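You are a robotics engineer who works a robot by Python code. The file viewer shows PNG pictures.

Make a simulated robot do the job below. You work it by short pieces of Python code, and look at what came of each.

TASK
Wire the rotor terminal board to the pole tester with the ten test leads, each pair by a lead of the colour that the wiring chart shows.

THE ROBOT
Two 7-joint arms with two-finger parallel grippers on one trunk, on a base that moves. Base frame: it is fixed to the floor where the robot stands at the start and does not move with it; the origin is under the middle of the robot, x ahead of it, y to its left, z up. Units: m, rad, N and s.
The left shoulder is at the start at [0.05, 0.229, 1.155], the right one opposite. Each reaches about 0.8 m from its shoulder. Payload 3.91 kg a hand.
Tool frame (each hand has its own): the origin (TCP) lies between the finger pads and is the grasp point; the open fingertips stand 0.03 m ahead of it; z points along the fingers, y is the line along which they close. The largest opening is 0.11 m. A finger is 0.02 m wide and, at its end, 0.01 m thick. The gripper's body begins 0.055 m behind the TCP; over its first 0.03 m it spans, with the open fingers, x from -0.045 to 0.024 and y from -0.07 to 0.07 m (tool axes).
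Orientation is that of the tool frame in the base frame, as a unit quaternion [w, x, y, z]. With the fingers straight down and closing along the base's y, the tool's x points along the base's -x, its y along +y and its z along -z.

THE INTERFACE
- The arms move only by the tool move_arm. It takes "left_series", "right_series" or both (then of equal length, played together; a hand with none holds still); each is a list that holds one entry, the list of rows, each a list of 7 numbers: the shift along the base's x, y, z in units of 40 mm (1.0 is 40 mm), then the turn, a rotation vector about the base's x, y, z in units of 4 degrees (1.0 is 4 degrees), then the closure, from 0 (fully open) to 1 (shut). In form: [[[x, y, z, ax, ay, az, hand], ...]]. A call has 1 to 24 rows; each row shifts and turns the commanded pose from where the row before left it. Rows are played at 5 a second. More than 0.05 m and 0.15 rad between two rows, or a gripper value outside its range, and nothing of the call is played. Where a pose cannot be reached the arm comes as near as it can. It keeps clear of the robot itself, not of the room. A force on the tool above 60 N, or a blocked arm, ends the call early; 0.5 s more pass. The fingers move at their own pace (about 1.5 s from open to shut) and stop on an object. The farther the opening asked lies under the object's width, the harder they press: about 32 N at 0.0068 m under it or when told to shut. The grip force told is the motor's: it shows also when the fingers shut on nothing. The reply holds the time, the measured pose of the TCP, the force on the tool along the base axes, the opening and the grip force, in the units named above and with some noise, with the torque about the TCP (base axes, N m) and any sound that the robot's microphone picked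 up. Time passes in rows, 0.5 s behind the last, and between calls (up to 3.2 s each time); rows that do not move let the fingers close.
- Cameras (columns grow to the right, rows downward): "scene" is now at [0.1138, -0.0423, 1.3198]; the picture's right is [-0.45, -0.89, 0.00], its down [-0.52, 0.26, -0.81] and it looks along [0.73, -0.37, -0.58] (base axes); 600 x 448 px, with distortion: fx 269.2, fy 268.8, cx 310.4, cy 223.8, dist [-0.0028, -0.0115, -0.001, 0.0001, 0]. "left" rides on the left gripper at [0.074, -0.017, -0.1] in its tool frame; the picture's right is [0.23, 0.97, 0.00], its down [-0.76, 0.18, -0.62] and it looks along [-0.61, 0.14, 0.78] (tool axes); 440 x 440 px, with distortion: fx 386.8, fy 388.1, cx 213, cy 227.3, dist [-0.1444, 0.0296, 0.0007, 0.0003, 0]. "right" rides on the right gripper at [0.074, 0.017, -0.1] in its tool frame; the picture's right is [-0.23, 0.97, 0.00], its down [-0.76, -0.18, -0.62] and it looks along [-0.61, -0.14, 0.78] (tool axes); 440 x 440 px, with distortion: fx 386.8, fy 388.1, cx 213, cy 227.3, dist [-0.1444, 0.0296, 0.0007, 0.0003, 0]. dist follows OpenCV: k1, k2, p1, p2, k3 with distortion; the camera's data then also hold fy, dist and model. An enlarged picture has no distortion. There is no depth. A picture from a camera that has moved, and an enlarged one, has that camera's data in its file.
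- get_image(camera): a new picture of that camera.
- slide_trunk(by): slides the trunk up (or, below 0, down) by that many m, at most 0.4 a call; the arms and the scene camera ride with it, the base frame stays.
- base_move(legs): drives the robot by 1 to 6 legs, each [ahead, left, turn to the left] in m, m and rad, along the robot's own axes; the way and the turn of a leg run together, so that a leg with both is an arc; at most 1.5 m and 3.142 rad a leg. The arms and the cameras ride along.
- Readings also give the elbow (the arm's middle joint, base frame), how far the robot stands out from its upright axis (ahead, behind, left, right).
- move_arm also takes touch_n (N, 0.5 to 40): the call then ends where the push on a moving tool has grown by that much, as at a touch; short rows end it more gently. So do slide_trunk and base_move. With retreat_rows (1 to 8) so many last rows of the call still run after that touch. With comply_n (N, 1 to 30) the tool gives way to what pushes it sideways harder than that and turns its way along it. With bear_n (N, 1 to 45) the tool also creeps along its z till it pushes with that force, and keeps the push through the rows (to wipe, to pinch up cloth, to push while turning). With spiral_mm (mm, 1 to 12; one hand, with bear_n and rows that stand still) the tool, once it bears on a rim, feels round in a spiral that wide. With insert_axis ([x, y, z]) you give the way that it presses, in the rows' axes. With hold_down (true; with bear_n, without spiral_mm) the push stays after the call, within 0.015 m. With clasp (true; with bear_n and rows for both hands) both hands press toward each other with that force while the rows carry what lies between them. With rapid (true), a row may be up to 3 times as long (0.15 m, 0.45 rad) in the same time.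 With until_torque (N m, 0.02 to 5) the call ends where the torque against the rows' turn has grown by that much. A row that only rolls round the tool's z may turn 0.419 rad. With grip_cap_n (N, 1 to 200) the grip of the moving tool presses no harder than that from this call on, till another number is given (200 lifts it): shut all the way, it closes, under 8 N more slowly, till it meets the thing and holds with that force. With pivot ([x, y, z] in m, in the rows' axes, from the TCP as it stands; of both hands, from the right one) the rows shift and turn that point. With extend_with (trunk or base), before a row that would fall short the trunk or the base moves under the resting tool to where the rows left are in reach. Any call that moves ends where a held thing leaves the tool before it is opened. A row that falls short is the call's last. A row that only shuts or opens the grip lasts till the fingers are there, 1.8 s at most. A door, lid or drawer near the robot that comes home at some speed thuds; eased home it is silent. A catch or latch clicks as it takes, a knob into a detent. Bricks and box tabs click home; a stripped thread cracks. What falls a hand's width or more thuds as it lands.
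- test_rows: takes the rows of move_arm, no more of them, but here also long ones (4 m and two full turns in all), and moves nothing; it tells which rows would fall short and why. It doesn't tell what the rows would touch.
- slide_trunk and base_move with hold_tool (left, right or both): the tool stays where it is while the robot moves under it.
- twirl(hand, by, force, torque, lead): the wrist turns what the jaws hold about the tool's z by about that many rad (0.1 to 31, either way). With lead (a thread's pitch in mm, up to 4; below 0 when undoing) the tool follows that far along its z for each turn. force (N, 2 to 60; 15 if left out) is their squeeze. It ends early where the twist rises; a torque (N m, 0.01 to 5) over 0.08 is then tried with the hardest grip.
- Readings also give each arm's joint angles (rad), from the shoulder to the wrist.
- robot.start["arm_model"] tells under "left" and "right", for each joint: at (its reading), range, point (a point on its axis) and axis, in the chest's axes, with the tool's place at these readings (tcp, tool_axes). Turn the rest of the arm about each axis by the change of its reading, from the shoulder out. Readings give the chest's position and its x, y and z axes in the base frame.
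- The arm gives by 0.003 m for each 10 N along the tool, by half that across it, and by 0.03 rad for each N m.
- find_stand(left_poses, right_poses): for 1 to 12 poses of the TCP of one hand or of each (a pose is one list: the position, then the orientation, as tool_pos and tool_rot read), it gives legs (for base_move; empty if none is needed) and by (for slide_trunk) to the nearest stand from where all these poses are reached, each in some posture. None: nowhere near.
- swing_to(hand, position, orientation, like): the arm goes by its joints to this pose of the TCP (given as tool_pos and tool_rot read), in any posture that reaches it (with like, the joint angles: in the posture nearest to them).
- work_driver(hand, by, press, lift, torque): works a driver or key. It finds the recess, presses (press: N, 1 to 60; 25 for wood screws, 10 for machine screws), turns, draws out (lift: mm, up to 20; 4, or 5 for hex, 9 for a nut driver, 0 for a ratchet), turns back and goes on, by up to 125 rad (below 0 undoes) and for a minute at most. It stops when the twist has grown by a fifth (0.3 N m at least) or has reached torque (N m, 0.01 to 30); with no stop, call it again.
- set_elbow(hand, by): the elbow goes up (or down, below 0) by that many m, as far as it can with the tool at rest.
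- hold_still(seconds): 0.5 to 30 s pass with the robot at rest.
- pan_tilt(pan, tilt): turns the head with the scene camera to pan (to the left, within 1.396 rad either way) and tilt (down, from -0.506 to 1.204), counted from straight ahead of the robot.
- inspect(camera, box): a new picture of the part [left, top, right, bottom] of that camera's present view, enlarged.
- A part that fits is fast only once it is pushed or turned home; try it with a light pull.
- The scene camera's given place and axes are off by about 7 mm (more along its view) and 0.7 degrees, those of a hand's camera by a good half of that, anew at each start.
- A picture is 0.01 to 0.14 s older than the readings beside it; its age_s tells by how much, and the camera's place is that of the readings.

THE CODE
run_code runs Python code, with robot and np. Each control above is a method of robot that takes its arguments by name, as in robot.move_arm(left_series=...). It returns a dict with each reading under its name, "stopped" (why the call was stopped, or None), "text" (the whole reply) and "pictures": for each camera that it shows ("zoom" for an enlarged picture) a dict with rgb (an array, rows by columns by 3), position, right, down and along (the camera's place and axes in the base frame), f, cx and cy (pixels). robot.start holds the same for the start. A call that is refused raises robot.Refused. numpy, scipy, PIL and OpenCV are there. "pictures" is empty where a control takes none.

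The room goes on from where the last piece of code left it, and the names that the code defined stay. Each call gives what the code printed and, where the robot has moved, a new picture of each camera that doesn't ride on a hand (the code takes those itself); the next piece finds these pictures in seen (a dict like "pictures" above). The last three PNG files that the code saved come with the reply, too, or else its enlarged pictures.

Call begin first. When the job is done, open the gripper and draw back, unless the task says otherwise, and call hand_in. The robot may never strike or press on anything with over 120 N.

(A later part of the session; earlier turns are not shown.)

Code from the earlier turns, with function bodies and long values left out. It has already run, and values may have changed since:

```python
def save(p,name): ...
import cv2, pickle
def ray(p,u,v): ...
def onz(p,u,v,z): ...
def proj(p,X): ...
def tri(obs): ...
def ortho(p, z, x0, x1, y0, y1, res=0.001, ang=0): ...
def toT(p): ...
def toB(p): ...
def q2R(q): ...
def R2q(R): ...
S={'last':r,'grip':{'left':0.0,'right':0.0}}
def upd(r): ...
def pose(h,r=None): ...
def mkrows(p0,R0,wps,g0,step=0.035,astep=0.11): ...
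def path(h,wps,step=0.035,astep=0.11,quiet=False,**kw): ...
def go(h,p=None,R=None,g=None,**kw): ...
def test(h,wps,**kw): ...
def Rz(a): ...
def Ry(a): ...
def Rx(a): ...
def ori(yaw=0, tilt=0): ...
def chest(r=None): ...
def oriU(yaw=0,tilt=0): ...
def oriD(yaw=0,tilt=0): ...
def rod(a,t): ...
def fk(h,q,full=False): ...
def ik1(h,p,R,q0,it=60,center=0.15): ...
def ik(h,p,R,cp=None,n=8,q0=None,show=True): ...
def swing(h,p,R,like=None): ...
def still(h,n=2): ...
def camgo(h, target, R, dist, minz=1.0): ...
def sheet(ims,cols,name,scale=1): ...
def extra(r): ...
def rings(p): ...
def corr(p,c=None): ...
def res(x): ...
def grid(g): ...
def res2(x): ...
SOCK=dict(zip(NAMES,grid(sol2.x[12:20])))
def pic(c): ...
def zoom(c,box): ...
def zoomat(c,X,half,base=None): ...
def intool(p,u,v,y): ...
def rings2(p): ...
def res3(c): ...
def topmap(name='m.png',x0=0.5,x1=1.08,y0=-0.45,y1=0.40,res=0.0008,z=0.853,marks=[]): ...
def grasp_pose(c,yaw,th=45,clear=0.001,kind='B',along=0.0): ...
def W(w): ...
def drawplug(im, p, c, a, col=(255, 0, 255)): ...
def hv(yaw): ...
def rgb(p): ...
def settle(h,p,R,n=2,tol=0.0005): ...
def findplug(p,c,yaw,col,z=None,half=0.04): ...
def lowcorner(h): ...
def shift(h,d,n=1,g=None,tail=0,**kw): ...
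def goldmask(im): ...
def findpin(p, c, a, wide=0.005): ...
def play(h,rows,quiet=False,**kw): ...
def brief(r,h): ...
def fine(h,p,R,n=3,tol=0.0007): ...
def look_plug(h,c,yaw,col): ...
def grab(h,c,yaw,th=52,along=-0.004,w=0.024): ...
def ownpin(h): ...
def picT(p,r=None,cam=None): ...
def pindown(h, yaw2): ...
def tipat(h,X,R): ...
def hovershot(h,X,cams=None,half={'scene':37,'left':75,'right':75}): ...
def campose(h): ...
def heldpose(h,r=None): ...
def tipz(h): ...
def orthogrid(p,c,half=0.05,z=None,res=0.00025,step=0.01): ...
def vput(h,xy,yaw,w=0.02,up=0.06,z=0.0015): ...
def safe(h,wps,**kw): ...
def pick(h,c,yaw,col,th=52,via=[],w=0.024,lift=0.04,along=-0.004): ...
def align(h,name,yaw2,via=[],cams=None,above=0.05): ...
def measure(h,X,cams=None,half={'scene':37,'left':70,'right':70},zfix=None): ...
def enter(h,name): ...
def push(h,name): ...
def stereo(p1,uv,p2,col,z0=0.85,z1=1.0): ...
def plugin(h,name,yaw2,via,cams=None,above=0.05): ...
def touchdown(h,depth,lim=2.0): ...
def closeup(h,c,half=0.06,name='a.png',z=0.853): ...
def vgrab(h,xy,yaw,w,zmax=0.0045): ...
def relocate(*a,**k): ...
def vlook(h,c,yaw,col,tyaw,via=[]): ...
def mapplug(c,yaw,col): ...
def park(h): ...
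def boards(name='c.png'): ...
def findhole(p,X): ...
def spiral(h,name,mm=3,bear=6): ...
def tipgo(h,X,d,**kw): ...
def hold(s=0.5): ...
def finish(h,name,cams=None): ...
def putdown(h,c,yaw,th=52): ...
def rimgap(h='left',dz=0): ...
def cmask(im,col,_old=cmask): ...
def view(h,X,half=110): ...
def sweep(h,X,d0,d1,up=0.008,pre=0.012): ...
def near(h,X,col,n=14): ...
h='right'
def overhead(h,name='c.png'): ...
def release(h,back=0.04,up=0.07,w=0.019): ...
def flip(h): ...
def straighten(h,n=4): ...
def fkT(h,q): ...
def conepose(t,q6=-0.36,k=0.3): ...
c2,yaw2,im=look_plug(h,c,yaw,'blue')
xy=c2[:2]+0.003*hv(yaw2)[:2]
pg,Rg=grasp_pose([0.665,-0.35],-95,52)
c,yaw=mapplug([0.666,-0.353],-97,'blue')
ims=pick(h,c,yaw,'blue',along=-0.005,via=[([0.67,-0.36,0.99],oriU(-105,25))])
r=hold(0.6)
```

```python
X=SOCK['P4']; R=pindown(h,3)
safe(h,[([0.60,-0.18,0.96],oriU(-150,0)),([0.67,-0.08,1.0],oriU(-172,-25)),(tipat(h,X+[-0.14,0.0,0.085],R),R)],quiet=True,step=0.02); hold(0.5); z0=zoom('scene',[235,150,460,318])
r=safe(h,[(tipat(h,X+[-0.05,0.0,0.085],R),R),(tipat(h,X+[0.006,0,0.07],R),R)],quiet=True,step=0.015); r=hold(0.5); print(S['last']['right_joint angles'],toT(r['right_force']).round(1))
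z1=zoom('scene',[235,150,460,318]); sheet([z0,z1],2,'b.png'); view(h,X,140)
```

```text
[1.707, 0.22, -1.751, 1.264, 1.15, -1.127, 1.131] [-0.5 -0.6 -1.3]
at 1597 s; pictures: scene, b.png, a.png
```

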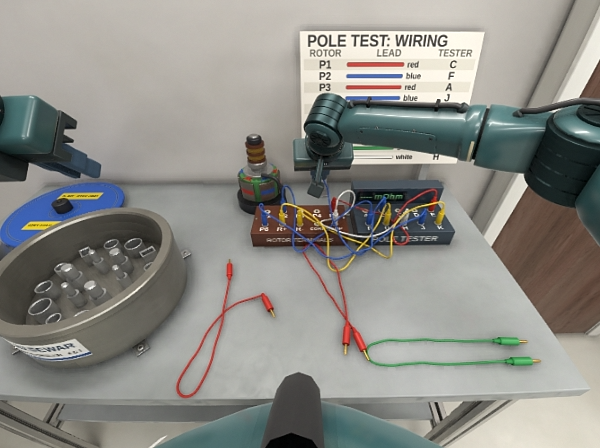

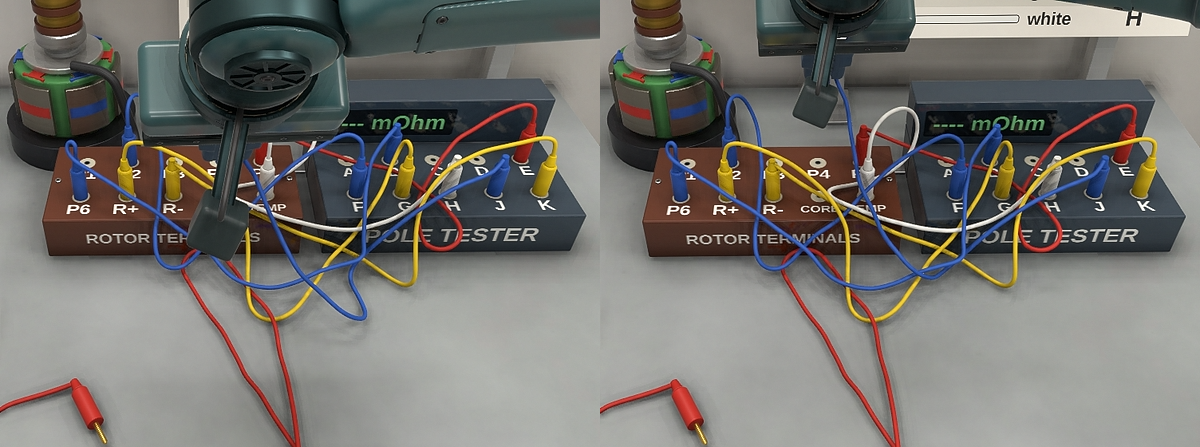

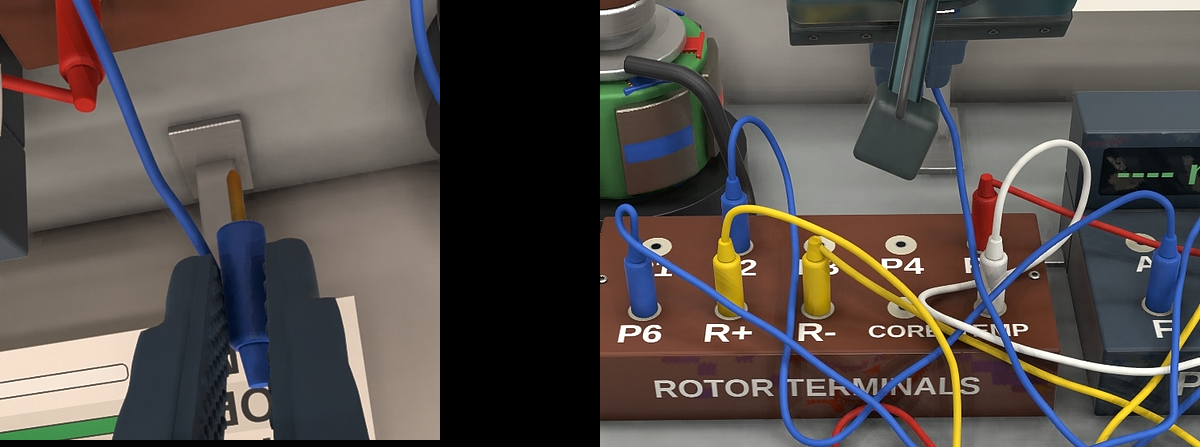

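```python
r=safe(h,[(tipat(h,X+[0.002,0.004,0.04],R),R),(tipat(h,X+[0.0,0,0.014],R),R)],quiet=True,step=0.008,touch_n=6); r=hold(0.6); print(((tipz(h)-X)*1000).round(1),toT(r['right_force']).round(1)); view(h,X)
```

```text
[-0.3  1.9 13.4] [1.2 0.5 0.3]
at 1601 s; pictures: scene, a.png
```

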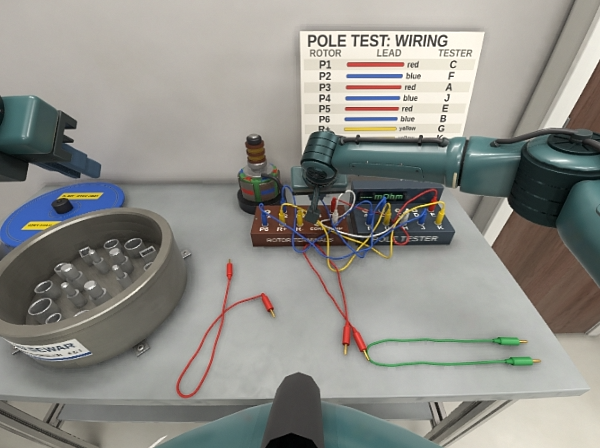

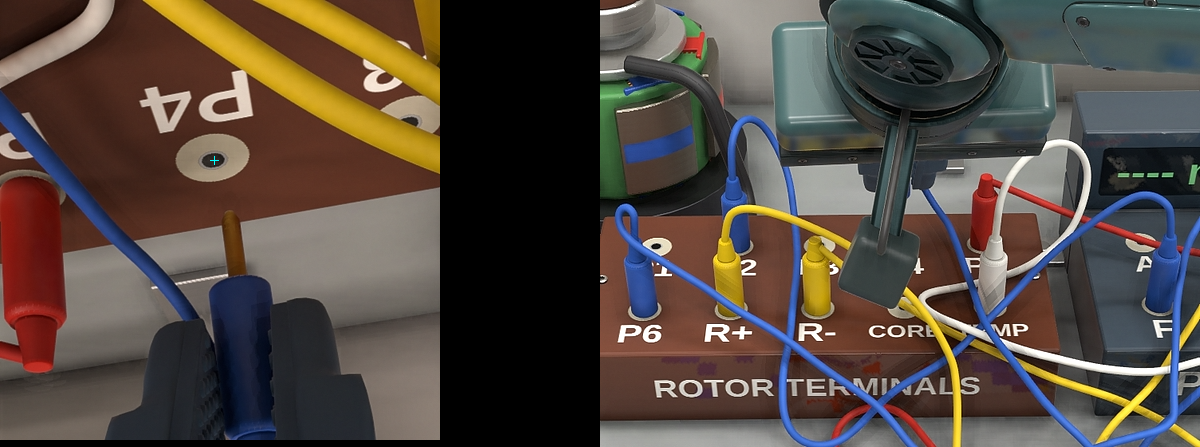

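```python
tipgo(h,X,[0,0,0.008]); hold(0.6); ok=finish(h,'P4',cams=(h,))
```

```text
right hole err [1.4 0.6] tip err [-0.3 -0.3] angle -0.5
  tip - socket mm: model [0.4 1.4 8.9] seen [-1.3 -0.   8.7]
   right hole err [1.6 0.6] tip err [-0.2 -0.3] angle -0.3
  tip - socket mm: model [0.3 1.7 8.9] seen [-1.5  0.3  8.8]
   right hole err [-0.4  0. ] tip err [-0.4 -0.3] angle -1.3
  tip - socket mm: model [ 1.1 -0.1  9.8] seen [0.6 0.1 9.8]
 enter: tip mm [ 1.2  0.4 -1.4] F [-1.1 -0.4  1.8] 
   >> the right tool went since the first touch: [-0.0016, 0.0002, -0.0113] | stopped in row 3 (right hand): it sank and bears again, or is held from two sides; the commanded pose is now the measured one
right t 1610.7 p [ 0.8908 -0.0164  0.9385] z [ 0.624  0.031 -0.781] y [-0.049  0.999  0.001] F [-2.4  0.3  2.3] w 0.0116 gf 32.2 STOP
 spiral: tip mm [ -0.6   0.5 -12.9] F [-1.2  0.2  2.3]
 push [  0.1   0.2 -13.4] [-3.7 -2.6  9. ]
 push [  0.8   0.4 -16.1] [-3.3 -1.2  8.6] heard: snap
 push [ -0.1   1.4 -17.7] [-1.7 -0.7 10.4]
SEATED
at 1616 s; pictures: scene, a.png
```

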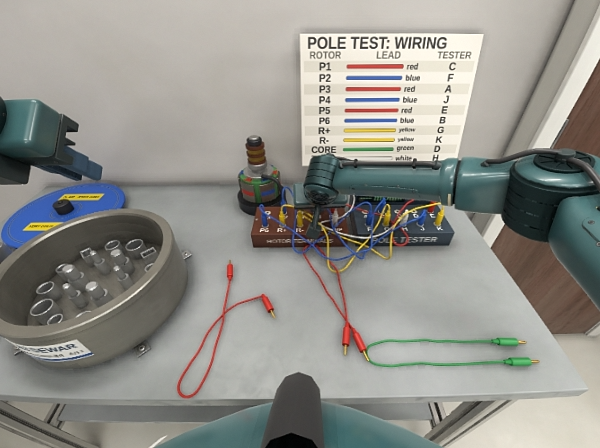

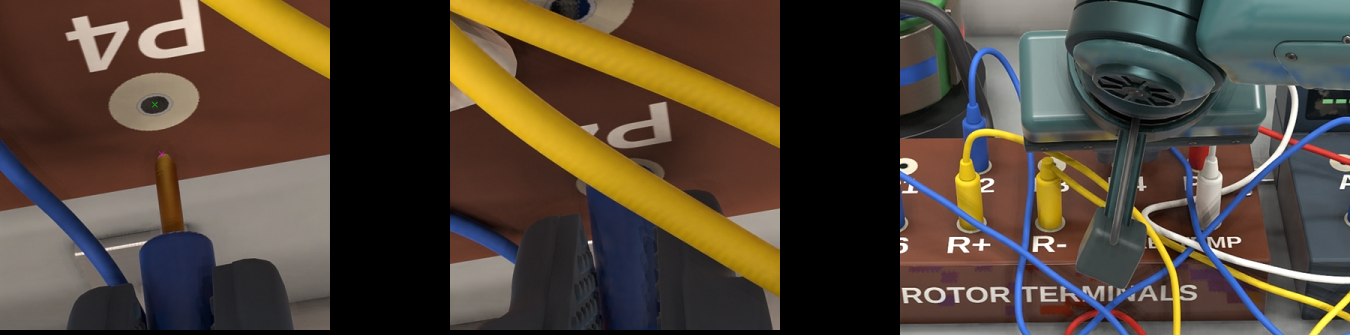

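```python
def release(h,w=0.019):
    P,Rr=pose(h); shift(h,-Rr[:,2]*0.003+[0,0,0.001],n=2,quiet=True); r=hold(0.5); print('F before opening',toT(r[h+'_force']).round(1))
    shift(h,[0,0,0],g=W(w),tail=2,quiet=True); hold(0.5)
    P,Rr=pose(h); r=path(h,[(P-Rr[:,2]*0.008+[0,0,0.005],Rr),(P-Rr[:,2]*0.04+[0,0,0.012],Rr),(P-Rr[:,2]*0.04+[0,0,0.07],Rr)],step=0.008,quiet=True,touch_n=6)
    if r['stopped']: brief(r,h); raise RuntimeError('caught on the way out')
release(h)
Rr=pose(h)[1]
safe(h,[([0.78,-0.1,1.08],Rr),([0.70,-0.38,1.06],oriU(-150,-20))],quiet=True); hold(0.5); print(S['last']['right_joint angles'])
boards(); topmap()
```

```text
F before opening [4.5 1.8 2.4]
[1.808, 1.396, -1.58, 1.848, 1.693, -1.431, -0.068]
at 1627 s; pictures: scene, c.png, m.png
```

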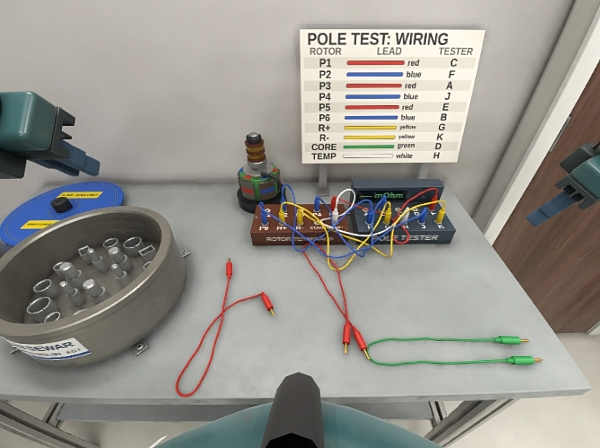

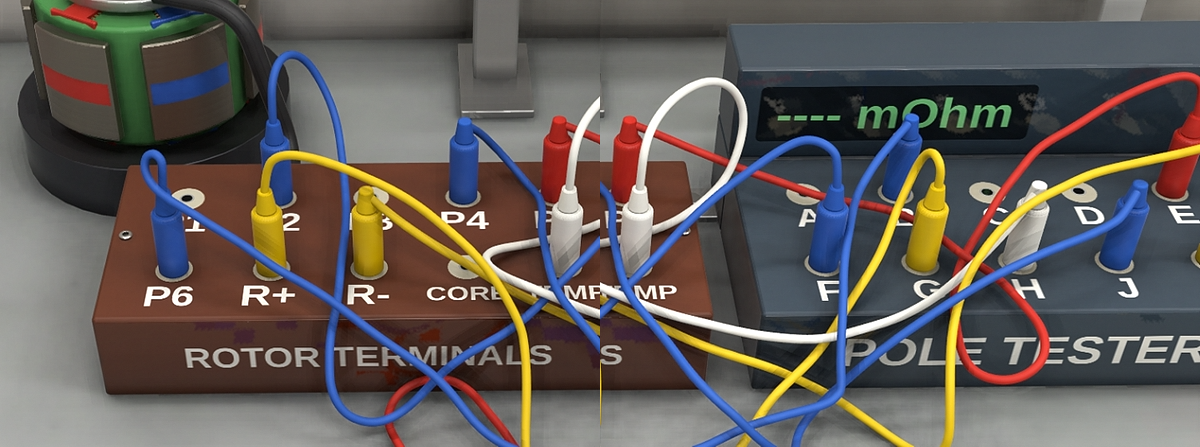

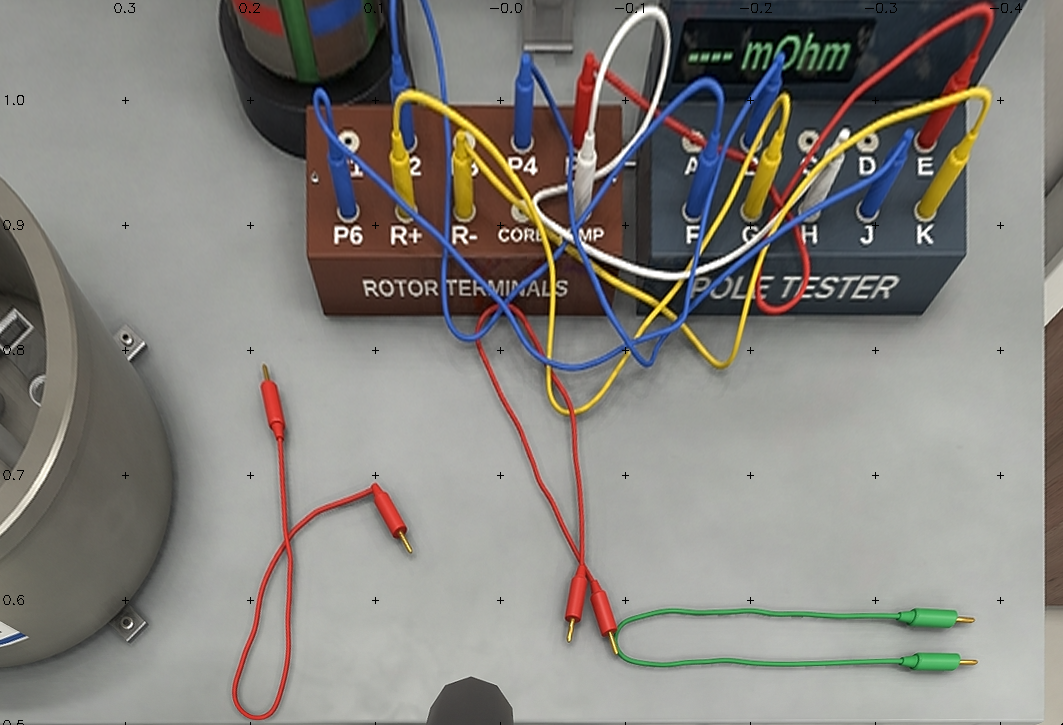

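```python
c,yaw=mapplug([0.585,-0.346],-91,'green')
ims=pick(h,c,yaw,'green',along=-0.005,via=[([0.62,-0.36,0.99],oriU(-105,25))])
print(S['last']['right_joint angles']); sheet(ims,2,'b.png')
X=SOCK['D']; R=pindown(h,-8)
safe(h,[([0.64,-0.33,0.95],oriU(-120,20)),([0.70,-0.29,1.0],oriU(-165,-20)),(tipat(h,X+[-0.12,0.0,0.09],R),R),(tipat(h,X+[-0.04,0.0,0.09],R),R)],quiet=True,step=0.02); hold(0.6); print(S['last']['right_joint angles'])
sheet([cv2.resize(rgb(pic(h)),(448,448)),zoom('scene',[340,150,480,255])],2,'a.png')
```

```text
plug [ 0.5844 -0.3422] yaw -91.8 len 0.0418 wid 0.0147
plug [ 0.5843 -0.3407] yaw -93.1 len 0.0368 wid 0.0126
 by tip [ 0.5842 -0.3411] diff mm [-0.1  0.8]
touch: corner z 0.8506 F [-0.4 -0.5  2.5]
right t 1641.7 p [ 0.5855 -0.3191  0.8767] z [-0.048 -0.784 -0.619] y [-0.998  0.061  0.001] F [-0.9 -0.3  3. ] w 0.0115 gf 31.8 
held (array([-0.002 , -0.0003,  0.0313]), array([0.6192, 0.    , 0.7852])) tip px [116.6  52.9] [-0.153 -0.988] corner ahead 0.0064
right t 1643.0 p [ 0.584  -0.3188  0.9165] z [-0.047 -0.783 -0.62 ] y [-0.998  0.059  0.001] F [-0.5 -0.  -0.4] w 0.0115 gf 31.9 
own tip px (array([116.8,  52.9]), array([-0.151, -0.988]), np.float64(0.0135)) pred [116.6  52.9]
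[1.789, 0.742, -2.276, 2.176, 1.306, -1.925, -0.077]
[1.878, 0.864, -1.871, 1.691, 1.175, -1.114, 1.08]
at 1650 s; pictures: scene, b.png, a.png
```

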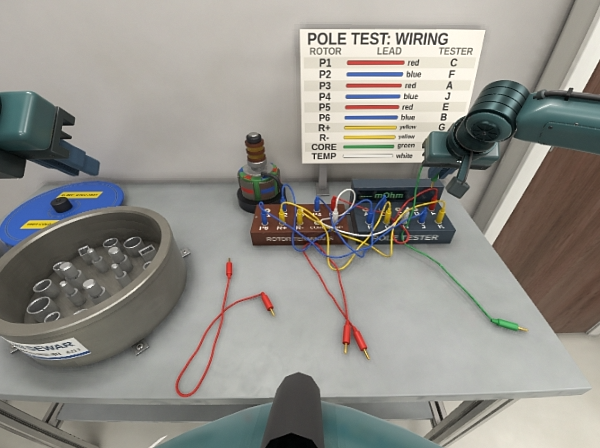

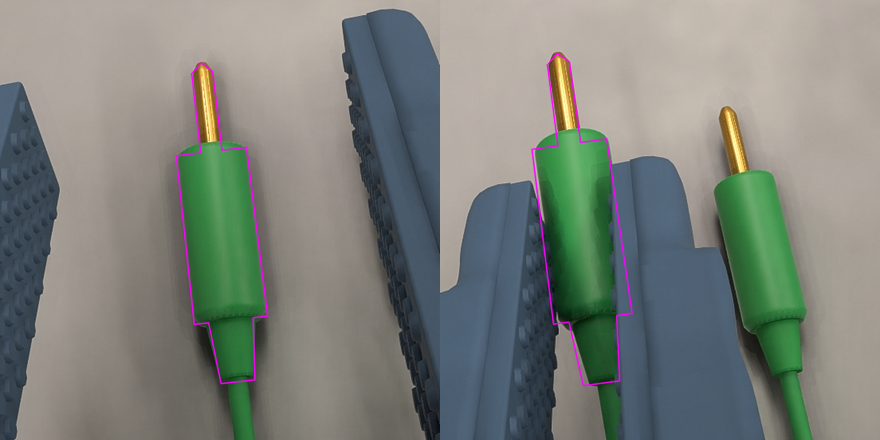

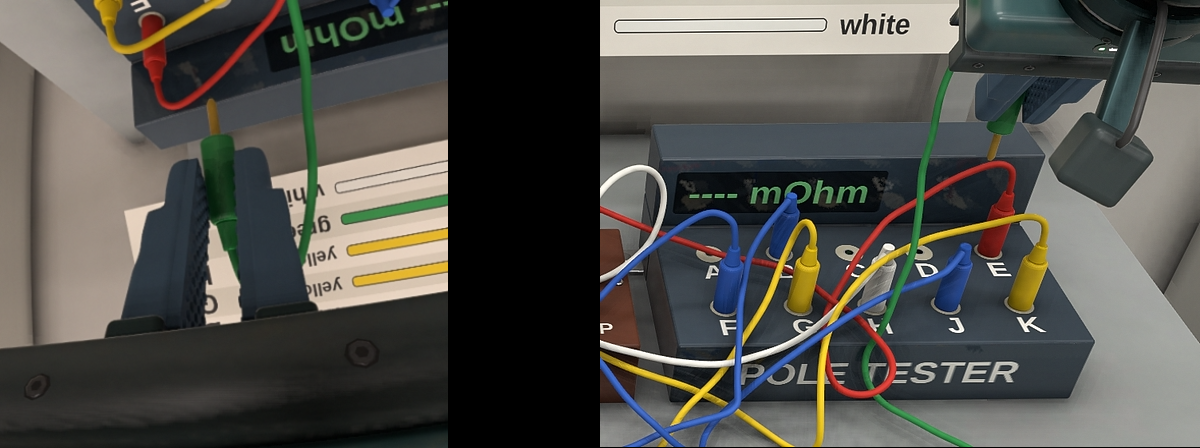

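```python
def trace(h,X,col,rad=70,zmin=0.894,zmax=0.99,n=24,up=0.04):
    z=pic(h); z=zoomat(h,X+[0,0,up],130,z); zs=zoomat('scene',X+[0,0,up],37); m=cmask(zs['rgb'],col); u0,v0=proj(zs,X+[0,0,up])[0]
    from scipy.ndimage import distance_transform_edt as edt, maximum_filter as mf
    d=edt(m); v,u=np.nonzero((d>1.5)&(d>=mf(d,3)-0.2)); k=np.hypot(u-u0,v-v0)<rad; u,v=u[k],v[k]; out=[]
    for i in np.linspace(0,len(u)-1,n).astype(int) if len(u) else []:
        for P in stereo(zs,(u[i],v[i]),z,col,zmin,zmax): out.append(((P-X)*1000).round(0))
    return np.array(out)
print(trace(h,X,'red',rad=110)); print(trace(h,X,'yellow',rad=110,n=14))
```

```text
[[  4. -31.  60.]
 [-35.  -9.  85.]
 [-12. -24.  71.]
 [  2. -29.  61.]
 [-40.  -6.  88.]
 [-12. -25.  70.]
 [ 17. -35.  51.]
 [ 34. -39.  38.]
 [-26.  -7.  77.]
 [ 90. -65.  -0.]
 [ 48. -43.  27.]
 [ 42. -40.  31.]
 [  7. -21.  54.]
 [ 29. -28.  37.]
 [  4. -14.  53.]
 [  2. -10.  53.]
 [ 19. -16.  39.]
 [ -2.  -5.  53.]
 [ -2.  -2.  50.]
 [-19.   7.  62.]
 [ -5. -39.  51.]
 [ -5. -39.  49.]
 [ -4. -40.  47.]
 [-22. -29.  60.]
 [-10. -36.  46.]
 [-43. -18.  68.]
 [ -4. -40.  38.]
 [-35. -22.  59.]
 [-11.  19.  43.]
 [  9.  12.  25.]
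 [ -8.  20.  38.]
 [-25.  28.  50.]
 [-26.  29.  51.]
 [ -9.  23.  37.]
 [ 14. -48.  18.]
 [ -3.  26.  27.]
 [-14.  30.  34.]
 [-24.  35.  41.]
 [-15.  34.  31.]
 [ -7. -40.  12.]]
[[-43. -22.  54.]
 [-56. -14.  64.]
 [-42. -21.  53.]
 [-55. -14.  63.]
 [-41. -21.  52.]
 [-24. -30.  39.]
 [-40. -21.  51.]
 [-55. -12.  61.]
 [-40. -19.  50.]
 [-40. -15.  49.]
 [-55.  -7.  60.]
 [-40. -10.  48.]
 [-40.  -1.  46.]
 [-25.   1.  32.]
 [-38.   7.  41.]
 [-34.   9.  37.]
 [-21.   7.  25.]
 [-28.  11.  31.]
 [  2.  10.  -0.]]
at 1651 s; pictures: 2576_zoom.png, 2578_zoom.png, 2580_zoom.png
```

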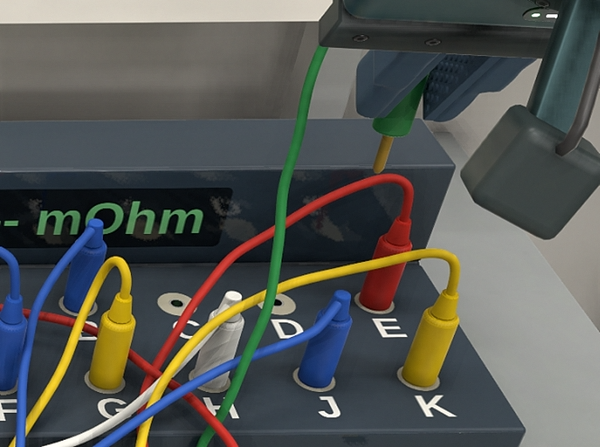

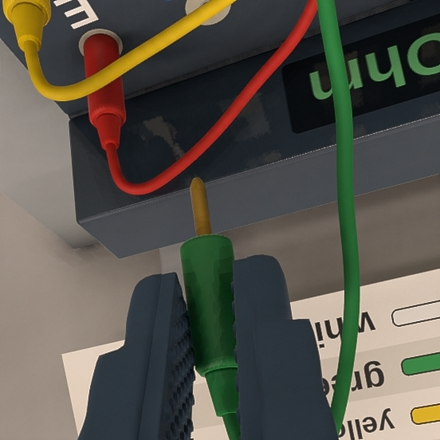

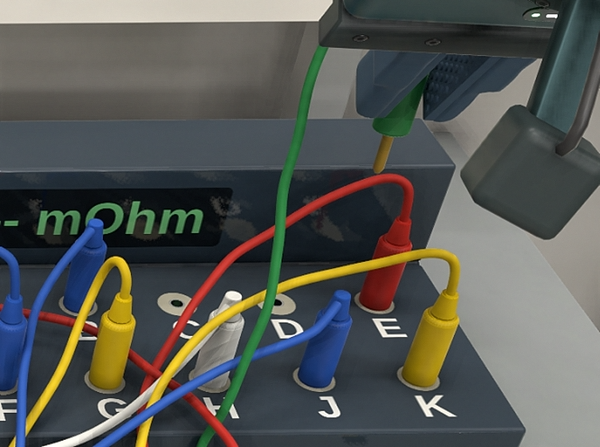

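```python
r=safe(h,[(tipat(h,X+[-0.018,0.0,0.075],R),R),(tipat(h,X+[-0.018,0,0.012],R),R)],quiet=True,step=0.008,touch_n=5); r=hold(0.6); print(((tipz(h)-X)*1000).round(1),toT(r['right_force']).round(1)); z0=zoomat(h,X+[0,0,0.02],140)
r=tipgo(h,X,[0,0,0.011],touch_n=5); r=hold(0.6); print(((tipz(h)-X)*1000).round(1),toT(r['right_force']).round(1)); view(h,X); sheet([z0],1,'b.png')
```

```text
[-17.5   1.3  11.8] [0.3 0.3 0.9]
[-1.8  0.3  7.9] [-0.7  0.7 -1.1]
at 1658 s; pictures: scene, a.png, b.png
```

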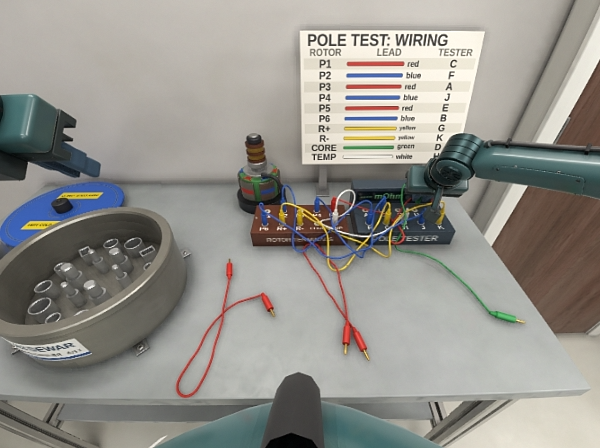

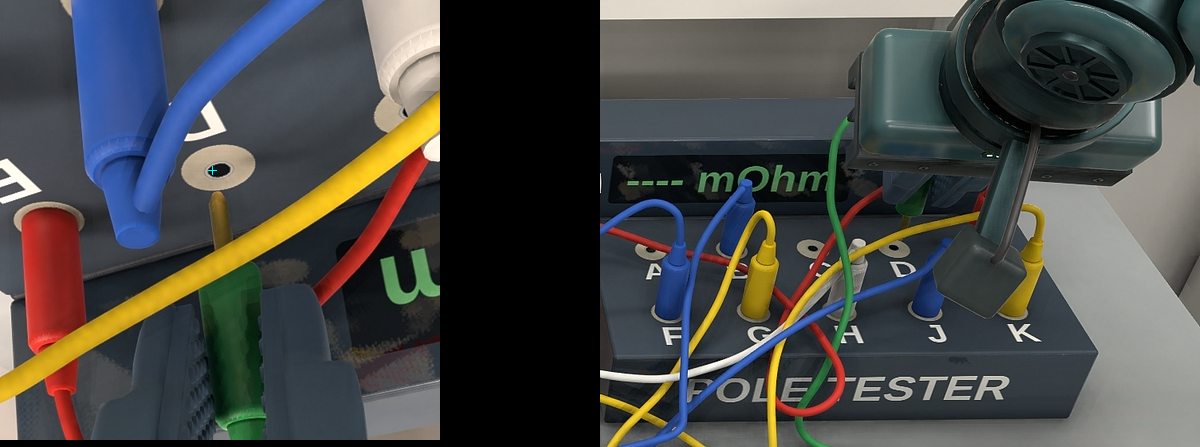

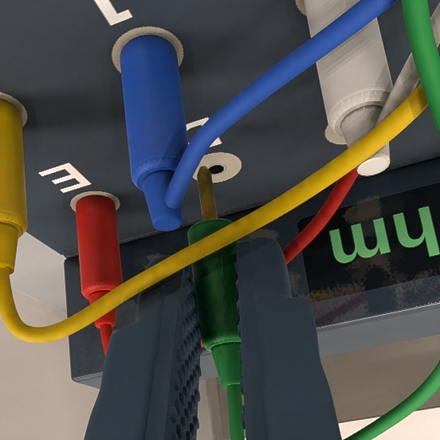

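```python
ok=finish(h,'D')
```

```text
own pin not seen well (66.7 deg), using the model
   right hole err [1.6 0. ] tip err [0. 0.] angle 66.7
   scene unused
  tip - socket mm: model [-1.8  0.3  8. ] seen [-2.5 -1.1  8. ]
   own pin not seen well (nan deg), using the model
   right hole err [1.5 0.5] tip err [0. 0.] angle nan
   scene unused
  tip - socket mm: model [3.2 0.5 9.2] seen [ 1.9 -0.6  9.1]
   own pin not seen well (66.5 deg), using the model
   right hole err [1.8 0. ] tip err [0. 0.] angle 66.5
   scene unused
  tip - socket mm: model [0.2 1.8 8.3] seen [-0.7  0.2  8.3]
 enter: tip mm [ 2.9  0.2 -5.4] F [ 4.3 -1.5  1.9] 
 push [  0.8   0.6 -10.9] [ 1.8 -1.5  3. ]
 push [  2.6   0.4 -13.5] [ 1.5 -3.4  5.3]
 push [  1.9  -0.  -13.7] [-0.5 -3.5  9.2]
 push [  2.5   0.7 -15.1] [ 2.2 -2.4  9.8]
 push [  1.1   0.6 -18.3] [-0.2 -2.3 10.5] heard: snap
SEATED
at 1672 s; pictures: scene, a.png
```

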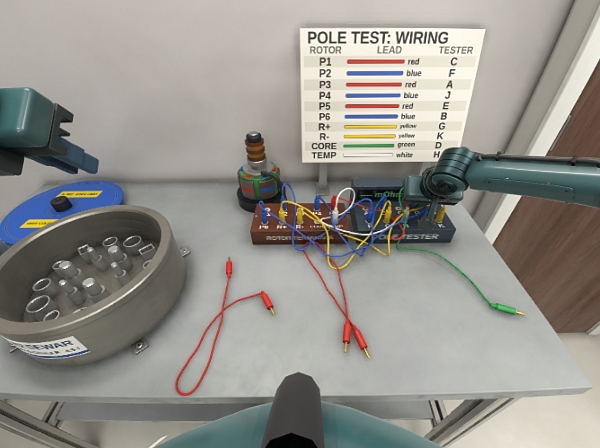

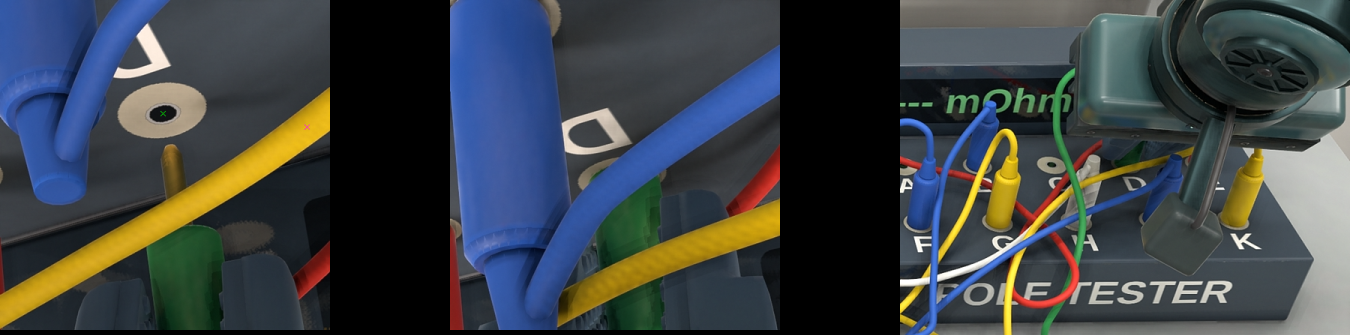

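```python
release(h)
Rr=pose(h)[1]; z0=zoom('scene',[340,150,480,255])
safe(h,[([0.80,-0.31,1.06],Rr),([0.70,-0.40,1.06],oriU(-150,-20))],quiet=True); hold(0.5); print(S['last']['right_joint angles'])
boards(); topmap()
```

```text
F before opening [ 4.6 -1.9  4.7]
[1.995, 1.419, -1.778, 1.799, 1.733, -1.414, -0.147]
at 1684 s; pictures: scene, c.png, m.png
```

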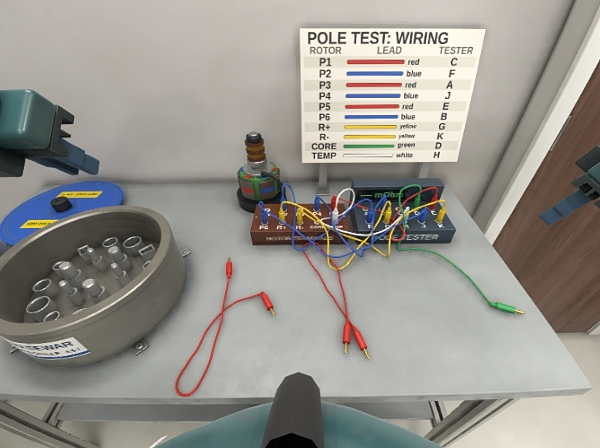

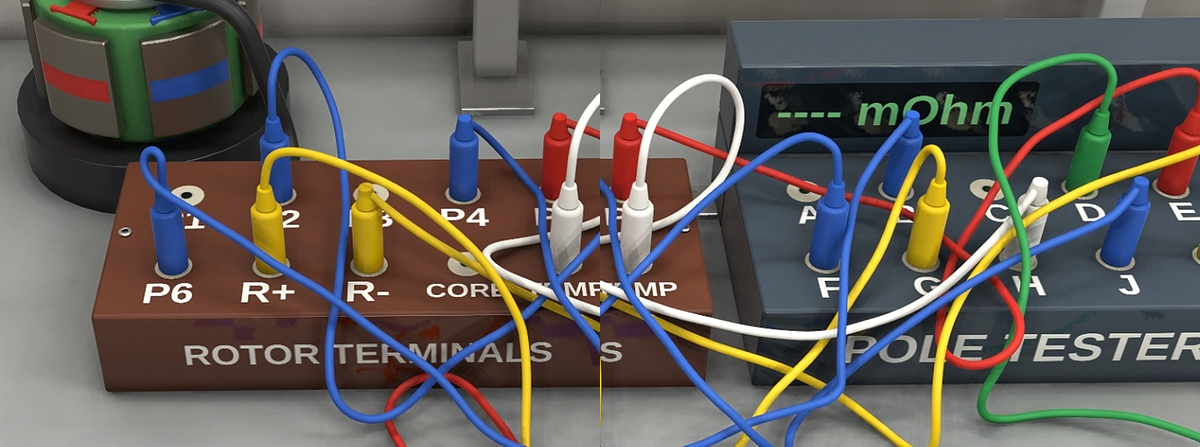

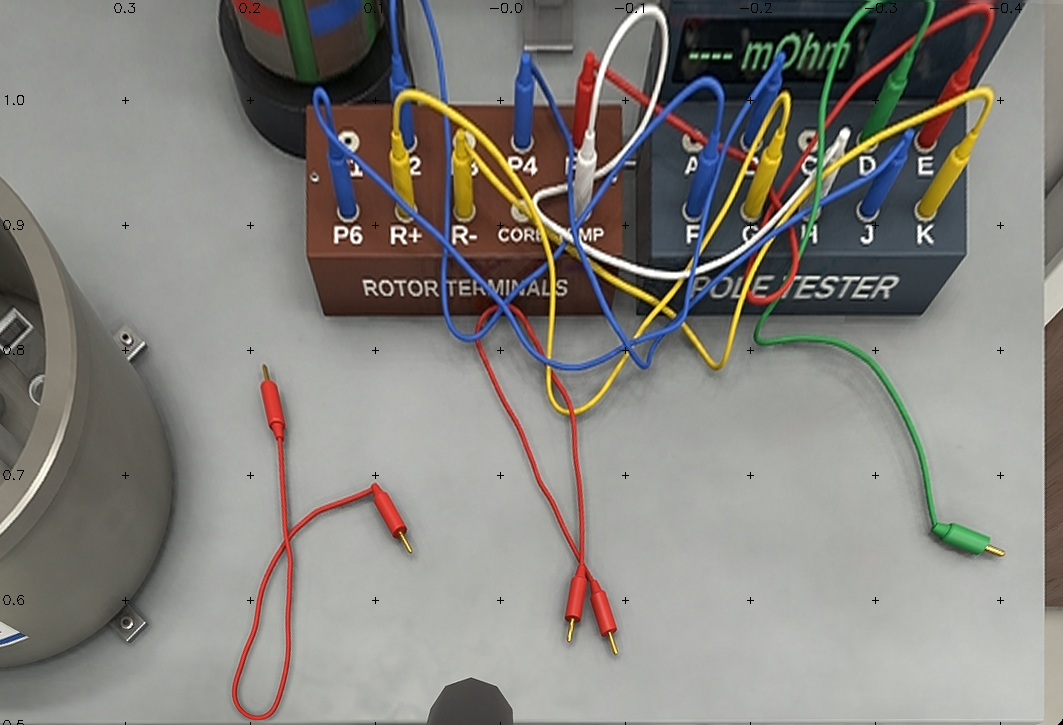

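```python
c,yaw=mapplug([0.648,-0.374],-108,'green')
ims=pick(h,c,yaw,'green',along=-0.005,via=[([0.66,-0.38,0.99],oriU(-115,25))])
print(S['last']['right_joint angles']); sheet(ims,2,'b.png')
X=SOCK['CORE']; R=pindown(h,0)
safe(h,[([0.60,-0.33,0.925],oriU(-118,30)),([0.57,-0.26,0.935],oriU(-130,20))],quiet=True,step=0.02); hold(0.4); z0=zoom('scene',[235,150,460,318])
safe(h,[([0.61,-0.17,0.96],oriU(-150,0)),([0.67,-0.08,1.0],oriU(-172,-25)),(tipat(h,X+[-0.11,0.0,0.075],R),R)],quiet=True,step=0.02); hold(0.5); z1=zoom('scene',[235,150,460,318]); print(S['last']['right_joint angles'])
sheet([z0,z1],2,'a.png')
```

```text
plug [ 0.6481 -0.3672] yaw -109.9 len 0.0439 wid 0.0174
plug [ 0.6475 -0.3674] yaw -111.8 len 0.0370 wid 0.0125
 by tip [ 0.6472 -0.3681] diff mm [0.1 0.4]
touch: corner z 0.8499 F [-0.6 -0.   3.2]
right t 1699.5 p [ 0.6573 -0.347   0.8762] z [-0.291 -0.732 -0.616] y [-0.929  0.37  -0.001] F [-0.3  0.7  2.1] w 0.0117 gf 32.0 
held (array([-0.0017,  0.0005,  0.0306]), array([0.6153, 0.    , 0.7883])) tip px [120.6  52. ] [-0.133 -0.991] corner ahead 0.0067
right t 1700.8 p [ 0.6584 -0.3474  0.9144] z [-0.291 -0.73  -0.618] y [-0.929  0.371 -0.001] F [-0.6  0.4 -0.6] w 0.0117 gf 32.0 
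own tip px (array([120.5,  52. ]), array([-0.133, -0.991]), np.float64(0.0135)) pred [120.6  52. ]
[1.761, 0.677, -2.248, 1.712, 1.461, -1.888, -0.211]
[1.906, 0.34, -1.84, 1.957, 1.122, -1.354, 1.707]
at 1708 s; pictures: scene, b.png, a.png
```

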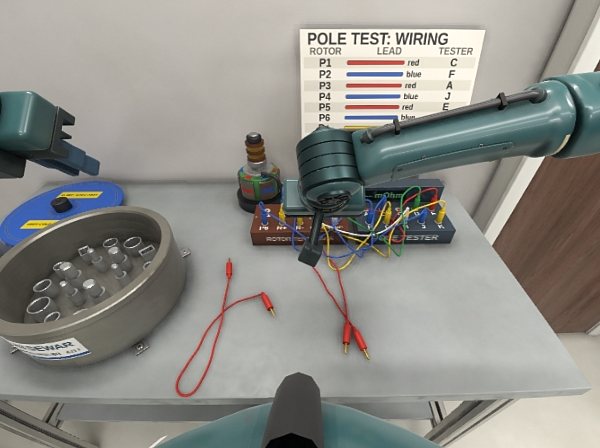

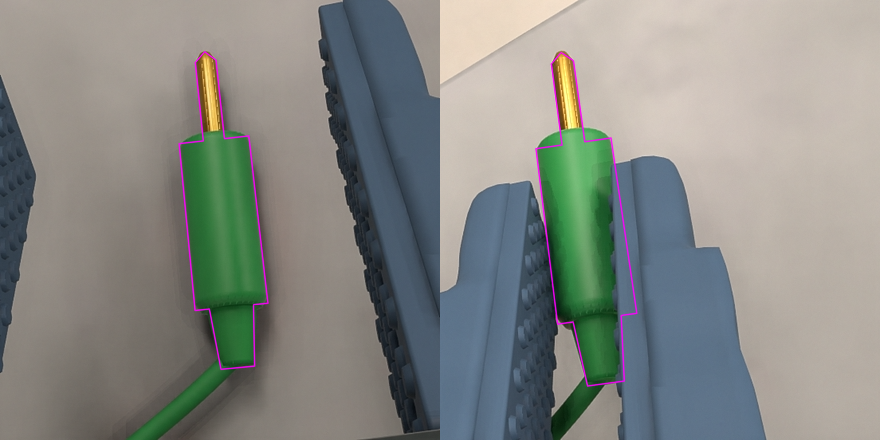

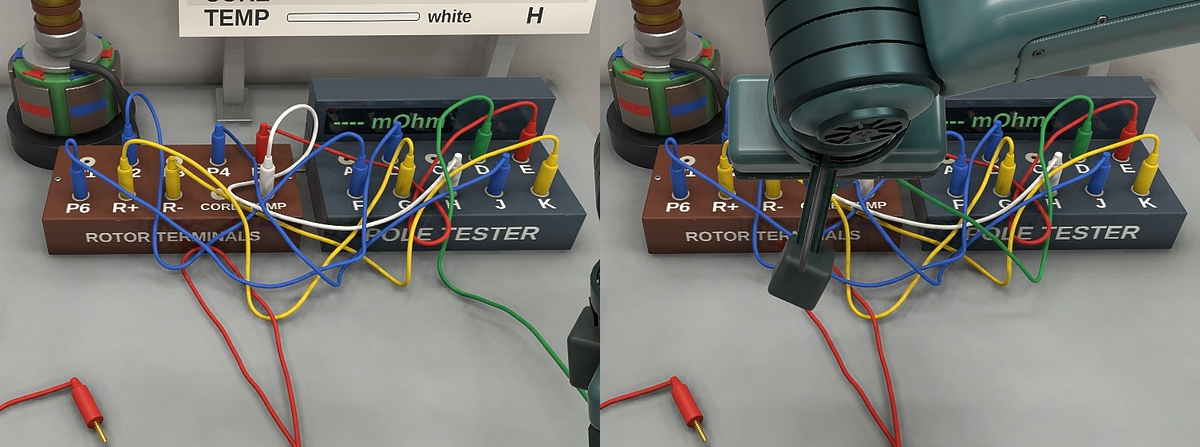

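```python
safe(h,[(tipat(h,X+[-0.06,0.0,0.065],R),R)],quiet=True,step=0.02); hold(0.6)
for col in ('yellow','white'):
    try:
        t=trace(h,X,col,rad=70,n=16,up=0.015,zmax=0.97); print(col); print(t)
    except Exception as e: print(col,e)
view(h,X,140)
```

```text
yellow
[[ -6.  22.  40.]
 [ -6.  20.  37.]
 [ 12.  18.  22.]
 [ -7.  18.  37.]
 [  7.  26.  18.]
 [  5.  22.  16.]
 [-18.  22.  34.]
 [ -7.  -3.  15.]
 [-15.  -4.  18.]
 [-13.  -2.  10.]
 [-60.   0.  50.]
 [-12.  -4.   8.]
 [-51.  -2.  42.]
 [-25.  -8.  18.]
 [-25. -11.  13.]
 [-25. -12.  13.]
 [-27. -13.  12.]
 [-30. -13.  13.]
 [-28. -14.  11.]
 [-28. -15.  10.]
 [-58. -12.  36.]]
white
[[  13.  -26.    3.]
 [ -51.  -20.   55.]
 [ -62.  -19.   64.]
 [ -76.  -18.   75.]
 [  11.  -28.    4.]
 [   2.  -27.   11.]
 [ -74.  -19.   73.]
 [   9.  -23.    5.]
 [ -40.  -18.   45.]
 [ -57.  -17.   59.]
 [ -65.  -16.   65.]
 [   9.  -21.    5.]
 [  -0.  -20.   12.]
 [ -50.  -16.   53.]
 [ -70.  -14.   69.]
 [   6.  -18.    7.]
 [ -63.  -13.   63.]
 [  13.  -20.    1.]
 [   2.  -20.    9.]
 [ -53.  -15.   55.]
 [ -73.  -14.   71.]
 [   4.  -17.    7.]
 [  -8.  -16.   18.]
 [ -68.  -12.   66.]
 [   3.  -16.    8.]
 [ -73.  -10.   70.]
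 [  -3.  -10.   11.]
 [ -20.   -9.   25.]
 [ -14.  -12.   11.]
 [ -14.  -13.    9.]
 [ -18.  -17.    9.]
 [ -21.  -20.    9.]
 [ -26.  -11.    6.]
 [ -36.  -10.   15.]
 [-104.   -5.   75.]]
at 1710 s; pictures: scene, a.png
```

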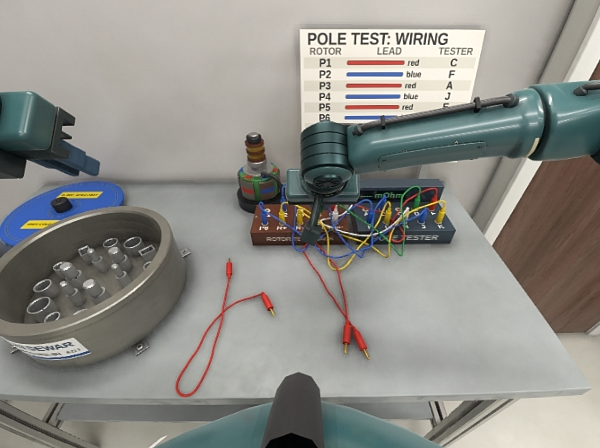

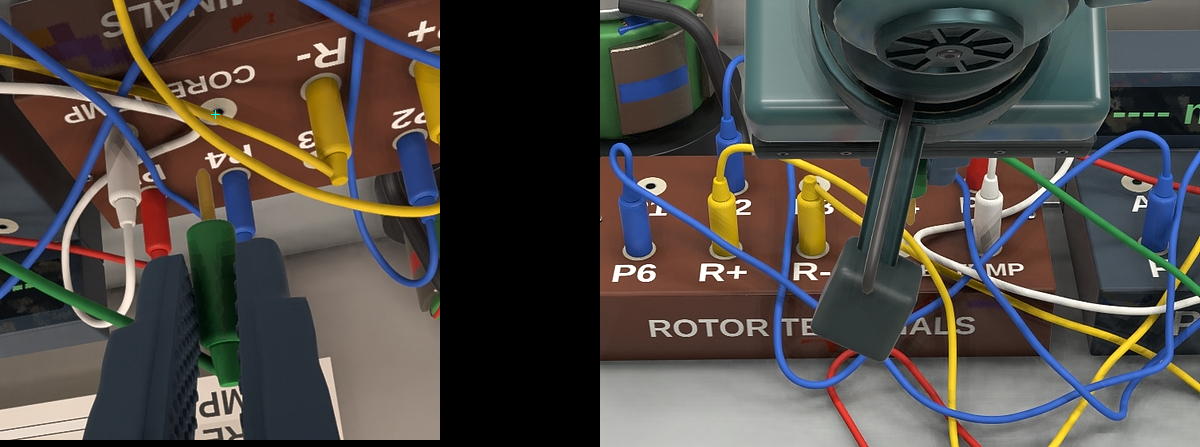

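```python
r=safe(h,[(tipat(h,X+[-0.01,0.0,0.07],R),R),(tipat(h,X+[0.012,0.002,0.06],R),R),(tipat(h,X+[0.012,0.002,0.010],R),R)],quiet=True,step=0.008,touch_n=5); r=hold(0.6); print(((tipz(h)-X)*1000).round(1),toT(r['right_force']).round(1)); z0=zoomat(h,X+[0,0,0.015],110)
r=tipgo(h,X,[0,0,0.009],touch_n=5); r=hold(0.6); print(((tipz(h)-X)*1000).round(1),toT(r['right_force']).round(1)); view(h,X); sheet([z0],1,'b.png')
```

```text
[13.4  1.9  9. ] [-0.3 -0.5 -0.6]
[-1.1 -0.5 10.7] [ 0.1 -0.4 -0.3]
at 1718 s; pictures: scene, a.png, b.png
```

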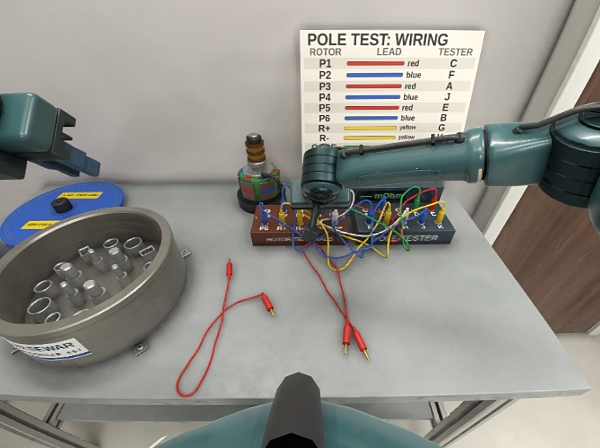

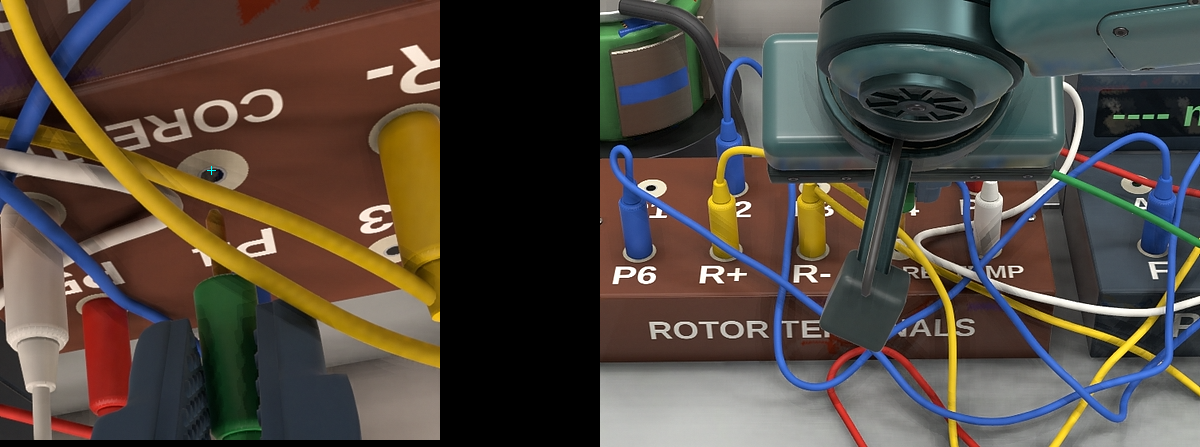

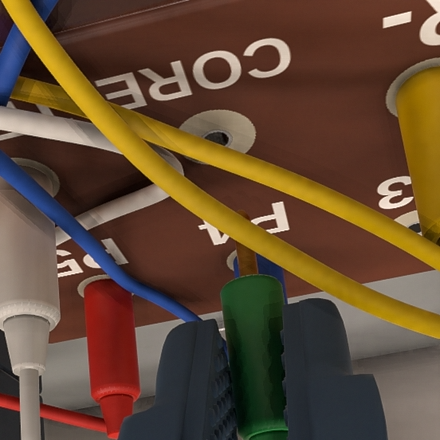

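```python
sweep(h,X,(0.004,-0.003),(-0.009,-0.009),up=0.008,pre=0.009); view(h,X,90)
```

```text
down [ 3.9 -1.4 -0.3] [0.8 1.3 2. ]
swept [-10.3 -10.   -0. ] [ 0.6  0.1 -0.2]
at 1726 s; pictures: scene, a.png
```

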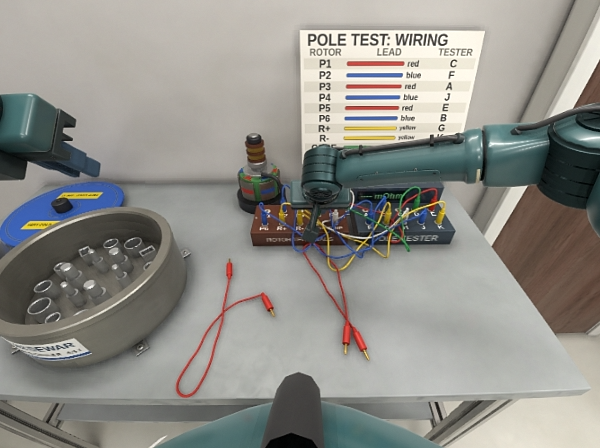

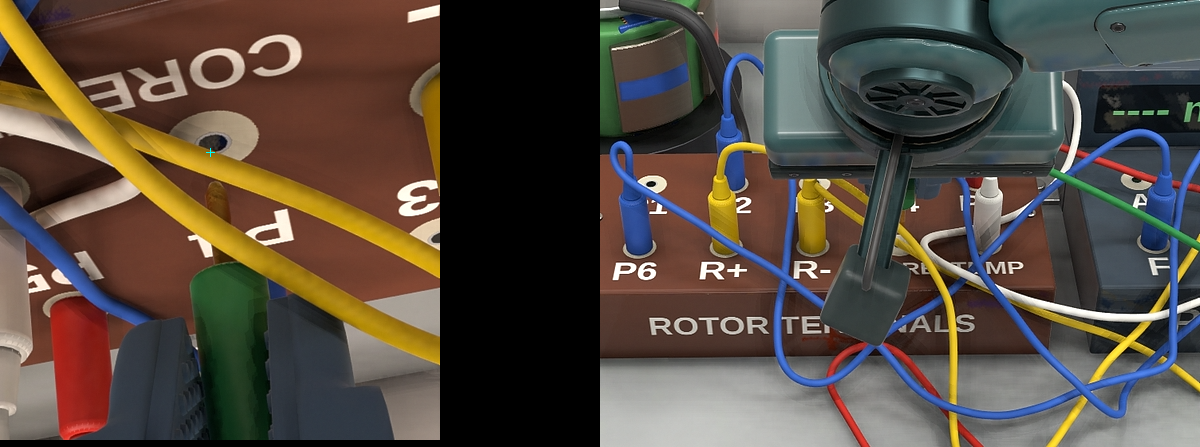

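```python
tipgo(h,X,[0,0,0.0085]); hold(0.6); ok=finish(h,'CORE',cams=(h,))
```

```text
own pin not seen well (-51.1 deg), using the model
   right hole err [0.8 0.3] tip err [0. 0.] angle -51.1
  tip - socket mm: model [ 3.5 -0.5  8.5] seen [ 2.7 -1.2  8.4]
   own pin not seen well (-51.0 deg), using the model
   right hole err [-0.6  0.4] tip err [0. 0.] angle -51.0
  tip - socket mm: model [-0.6  0.4  8.9] seen [-1.   1.   8.9]
   own pin not seen well (-50.7 deg), using the model
   right hole err [0.8 0.4] tip err [0. 0.] angle -50.7
  tip - socket mm: model [ 0.8 -0.4  8.7] seen [ 0.1 -1.1  8.7]
 enter: tip mm [ 1.1  0.6 -5.8] F [ 3.2 -0.1  3. ] 
 push [  0.6  -0.2 -11.6] [ 0.7 -1.3  4.1]
 push [  1.8   0.9 -12.9] [ 0.2 -1.9  7.4]
 push [  0.6   0.7 -14.1] [-1.1 -2.   9.6]
 push [ -0.6   0.1 -18.1] [-1.  -1.5 10.4] heard: snap
SEATED
at 1739 s; pictures: scene, a.png
```

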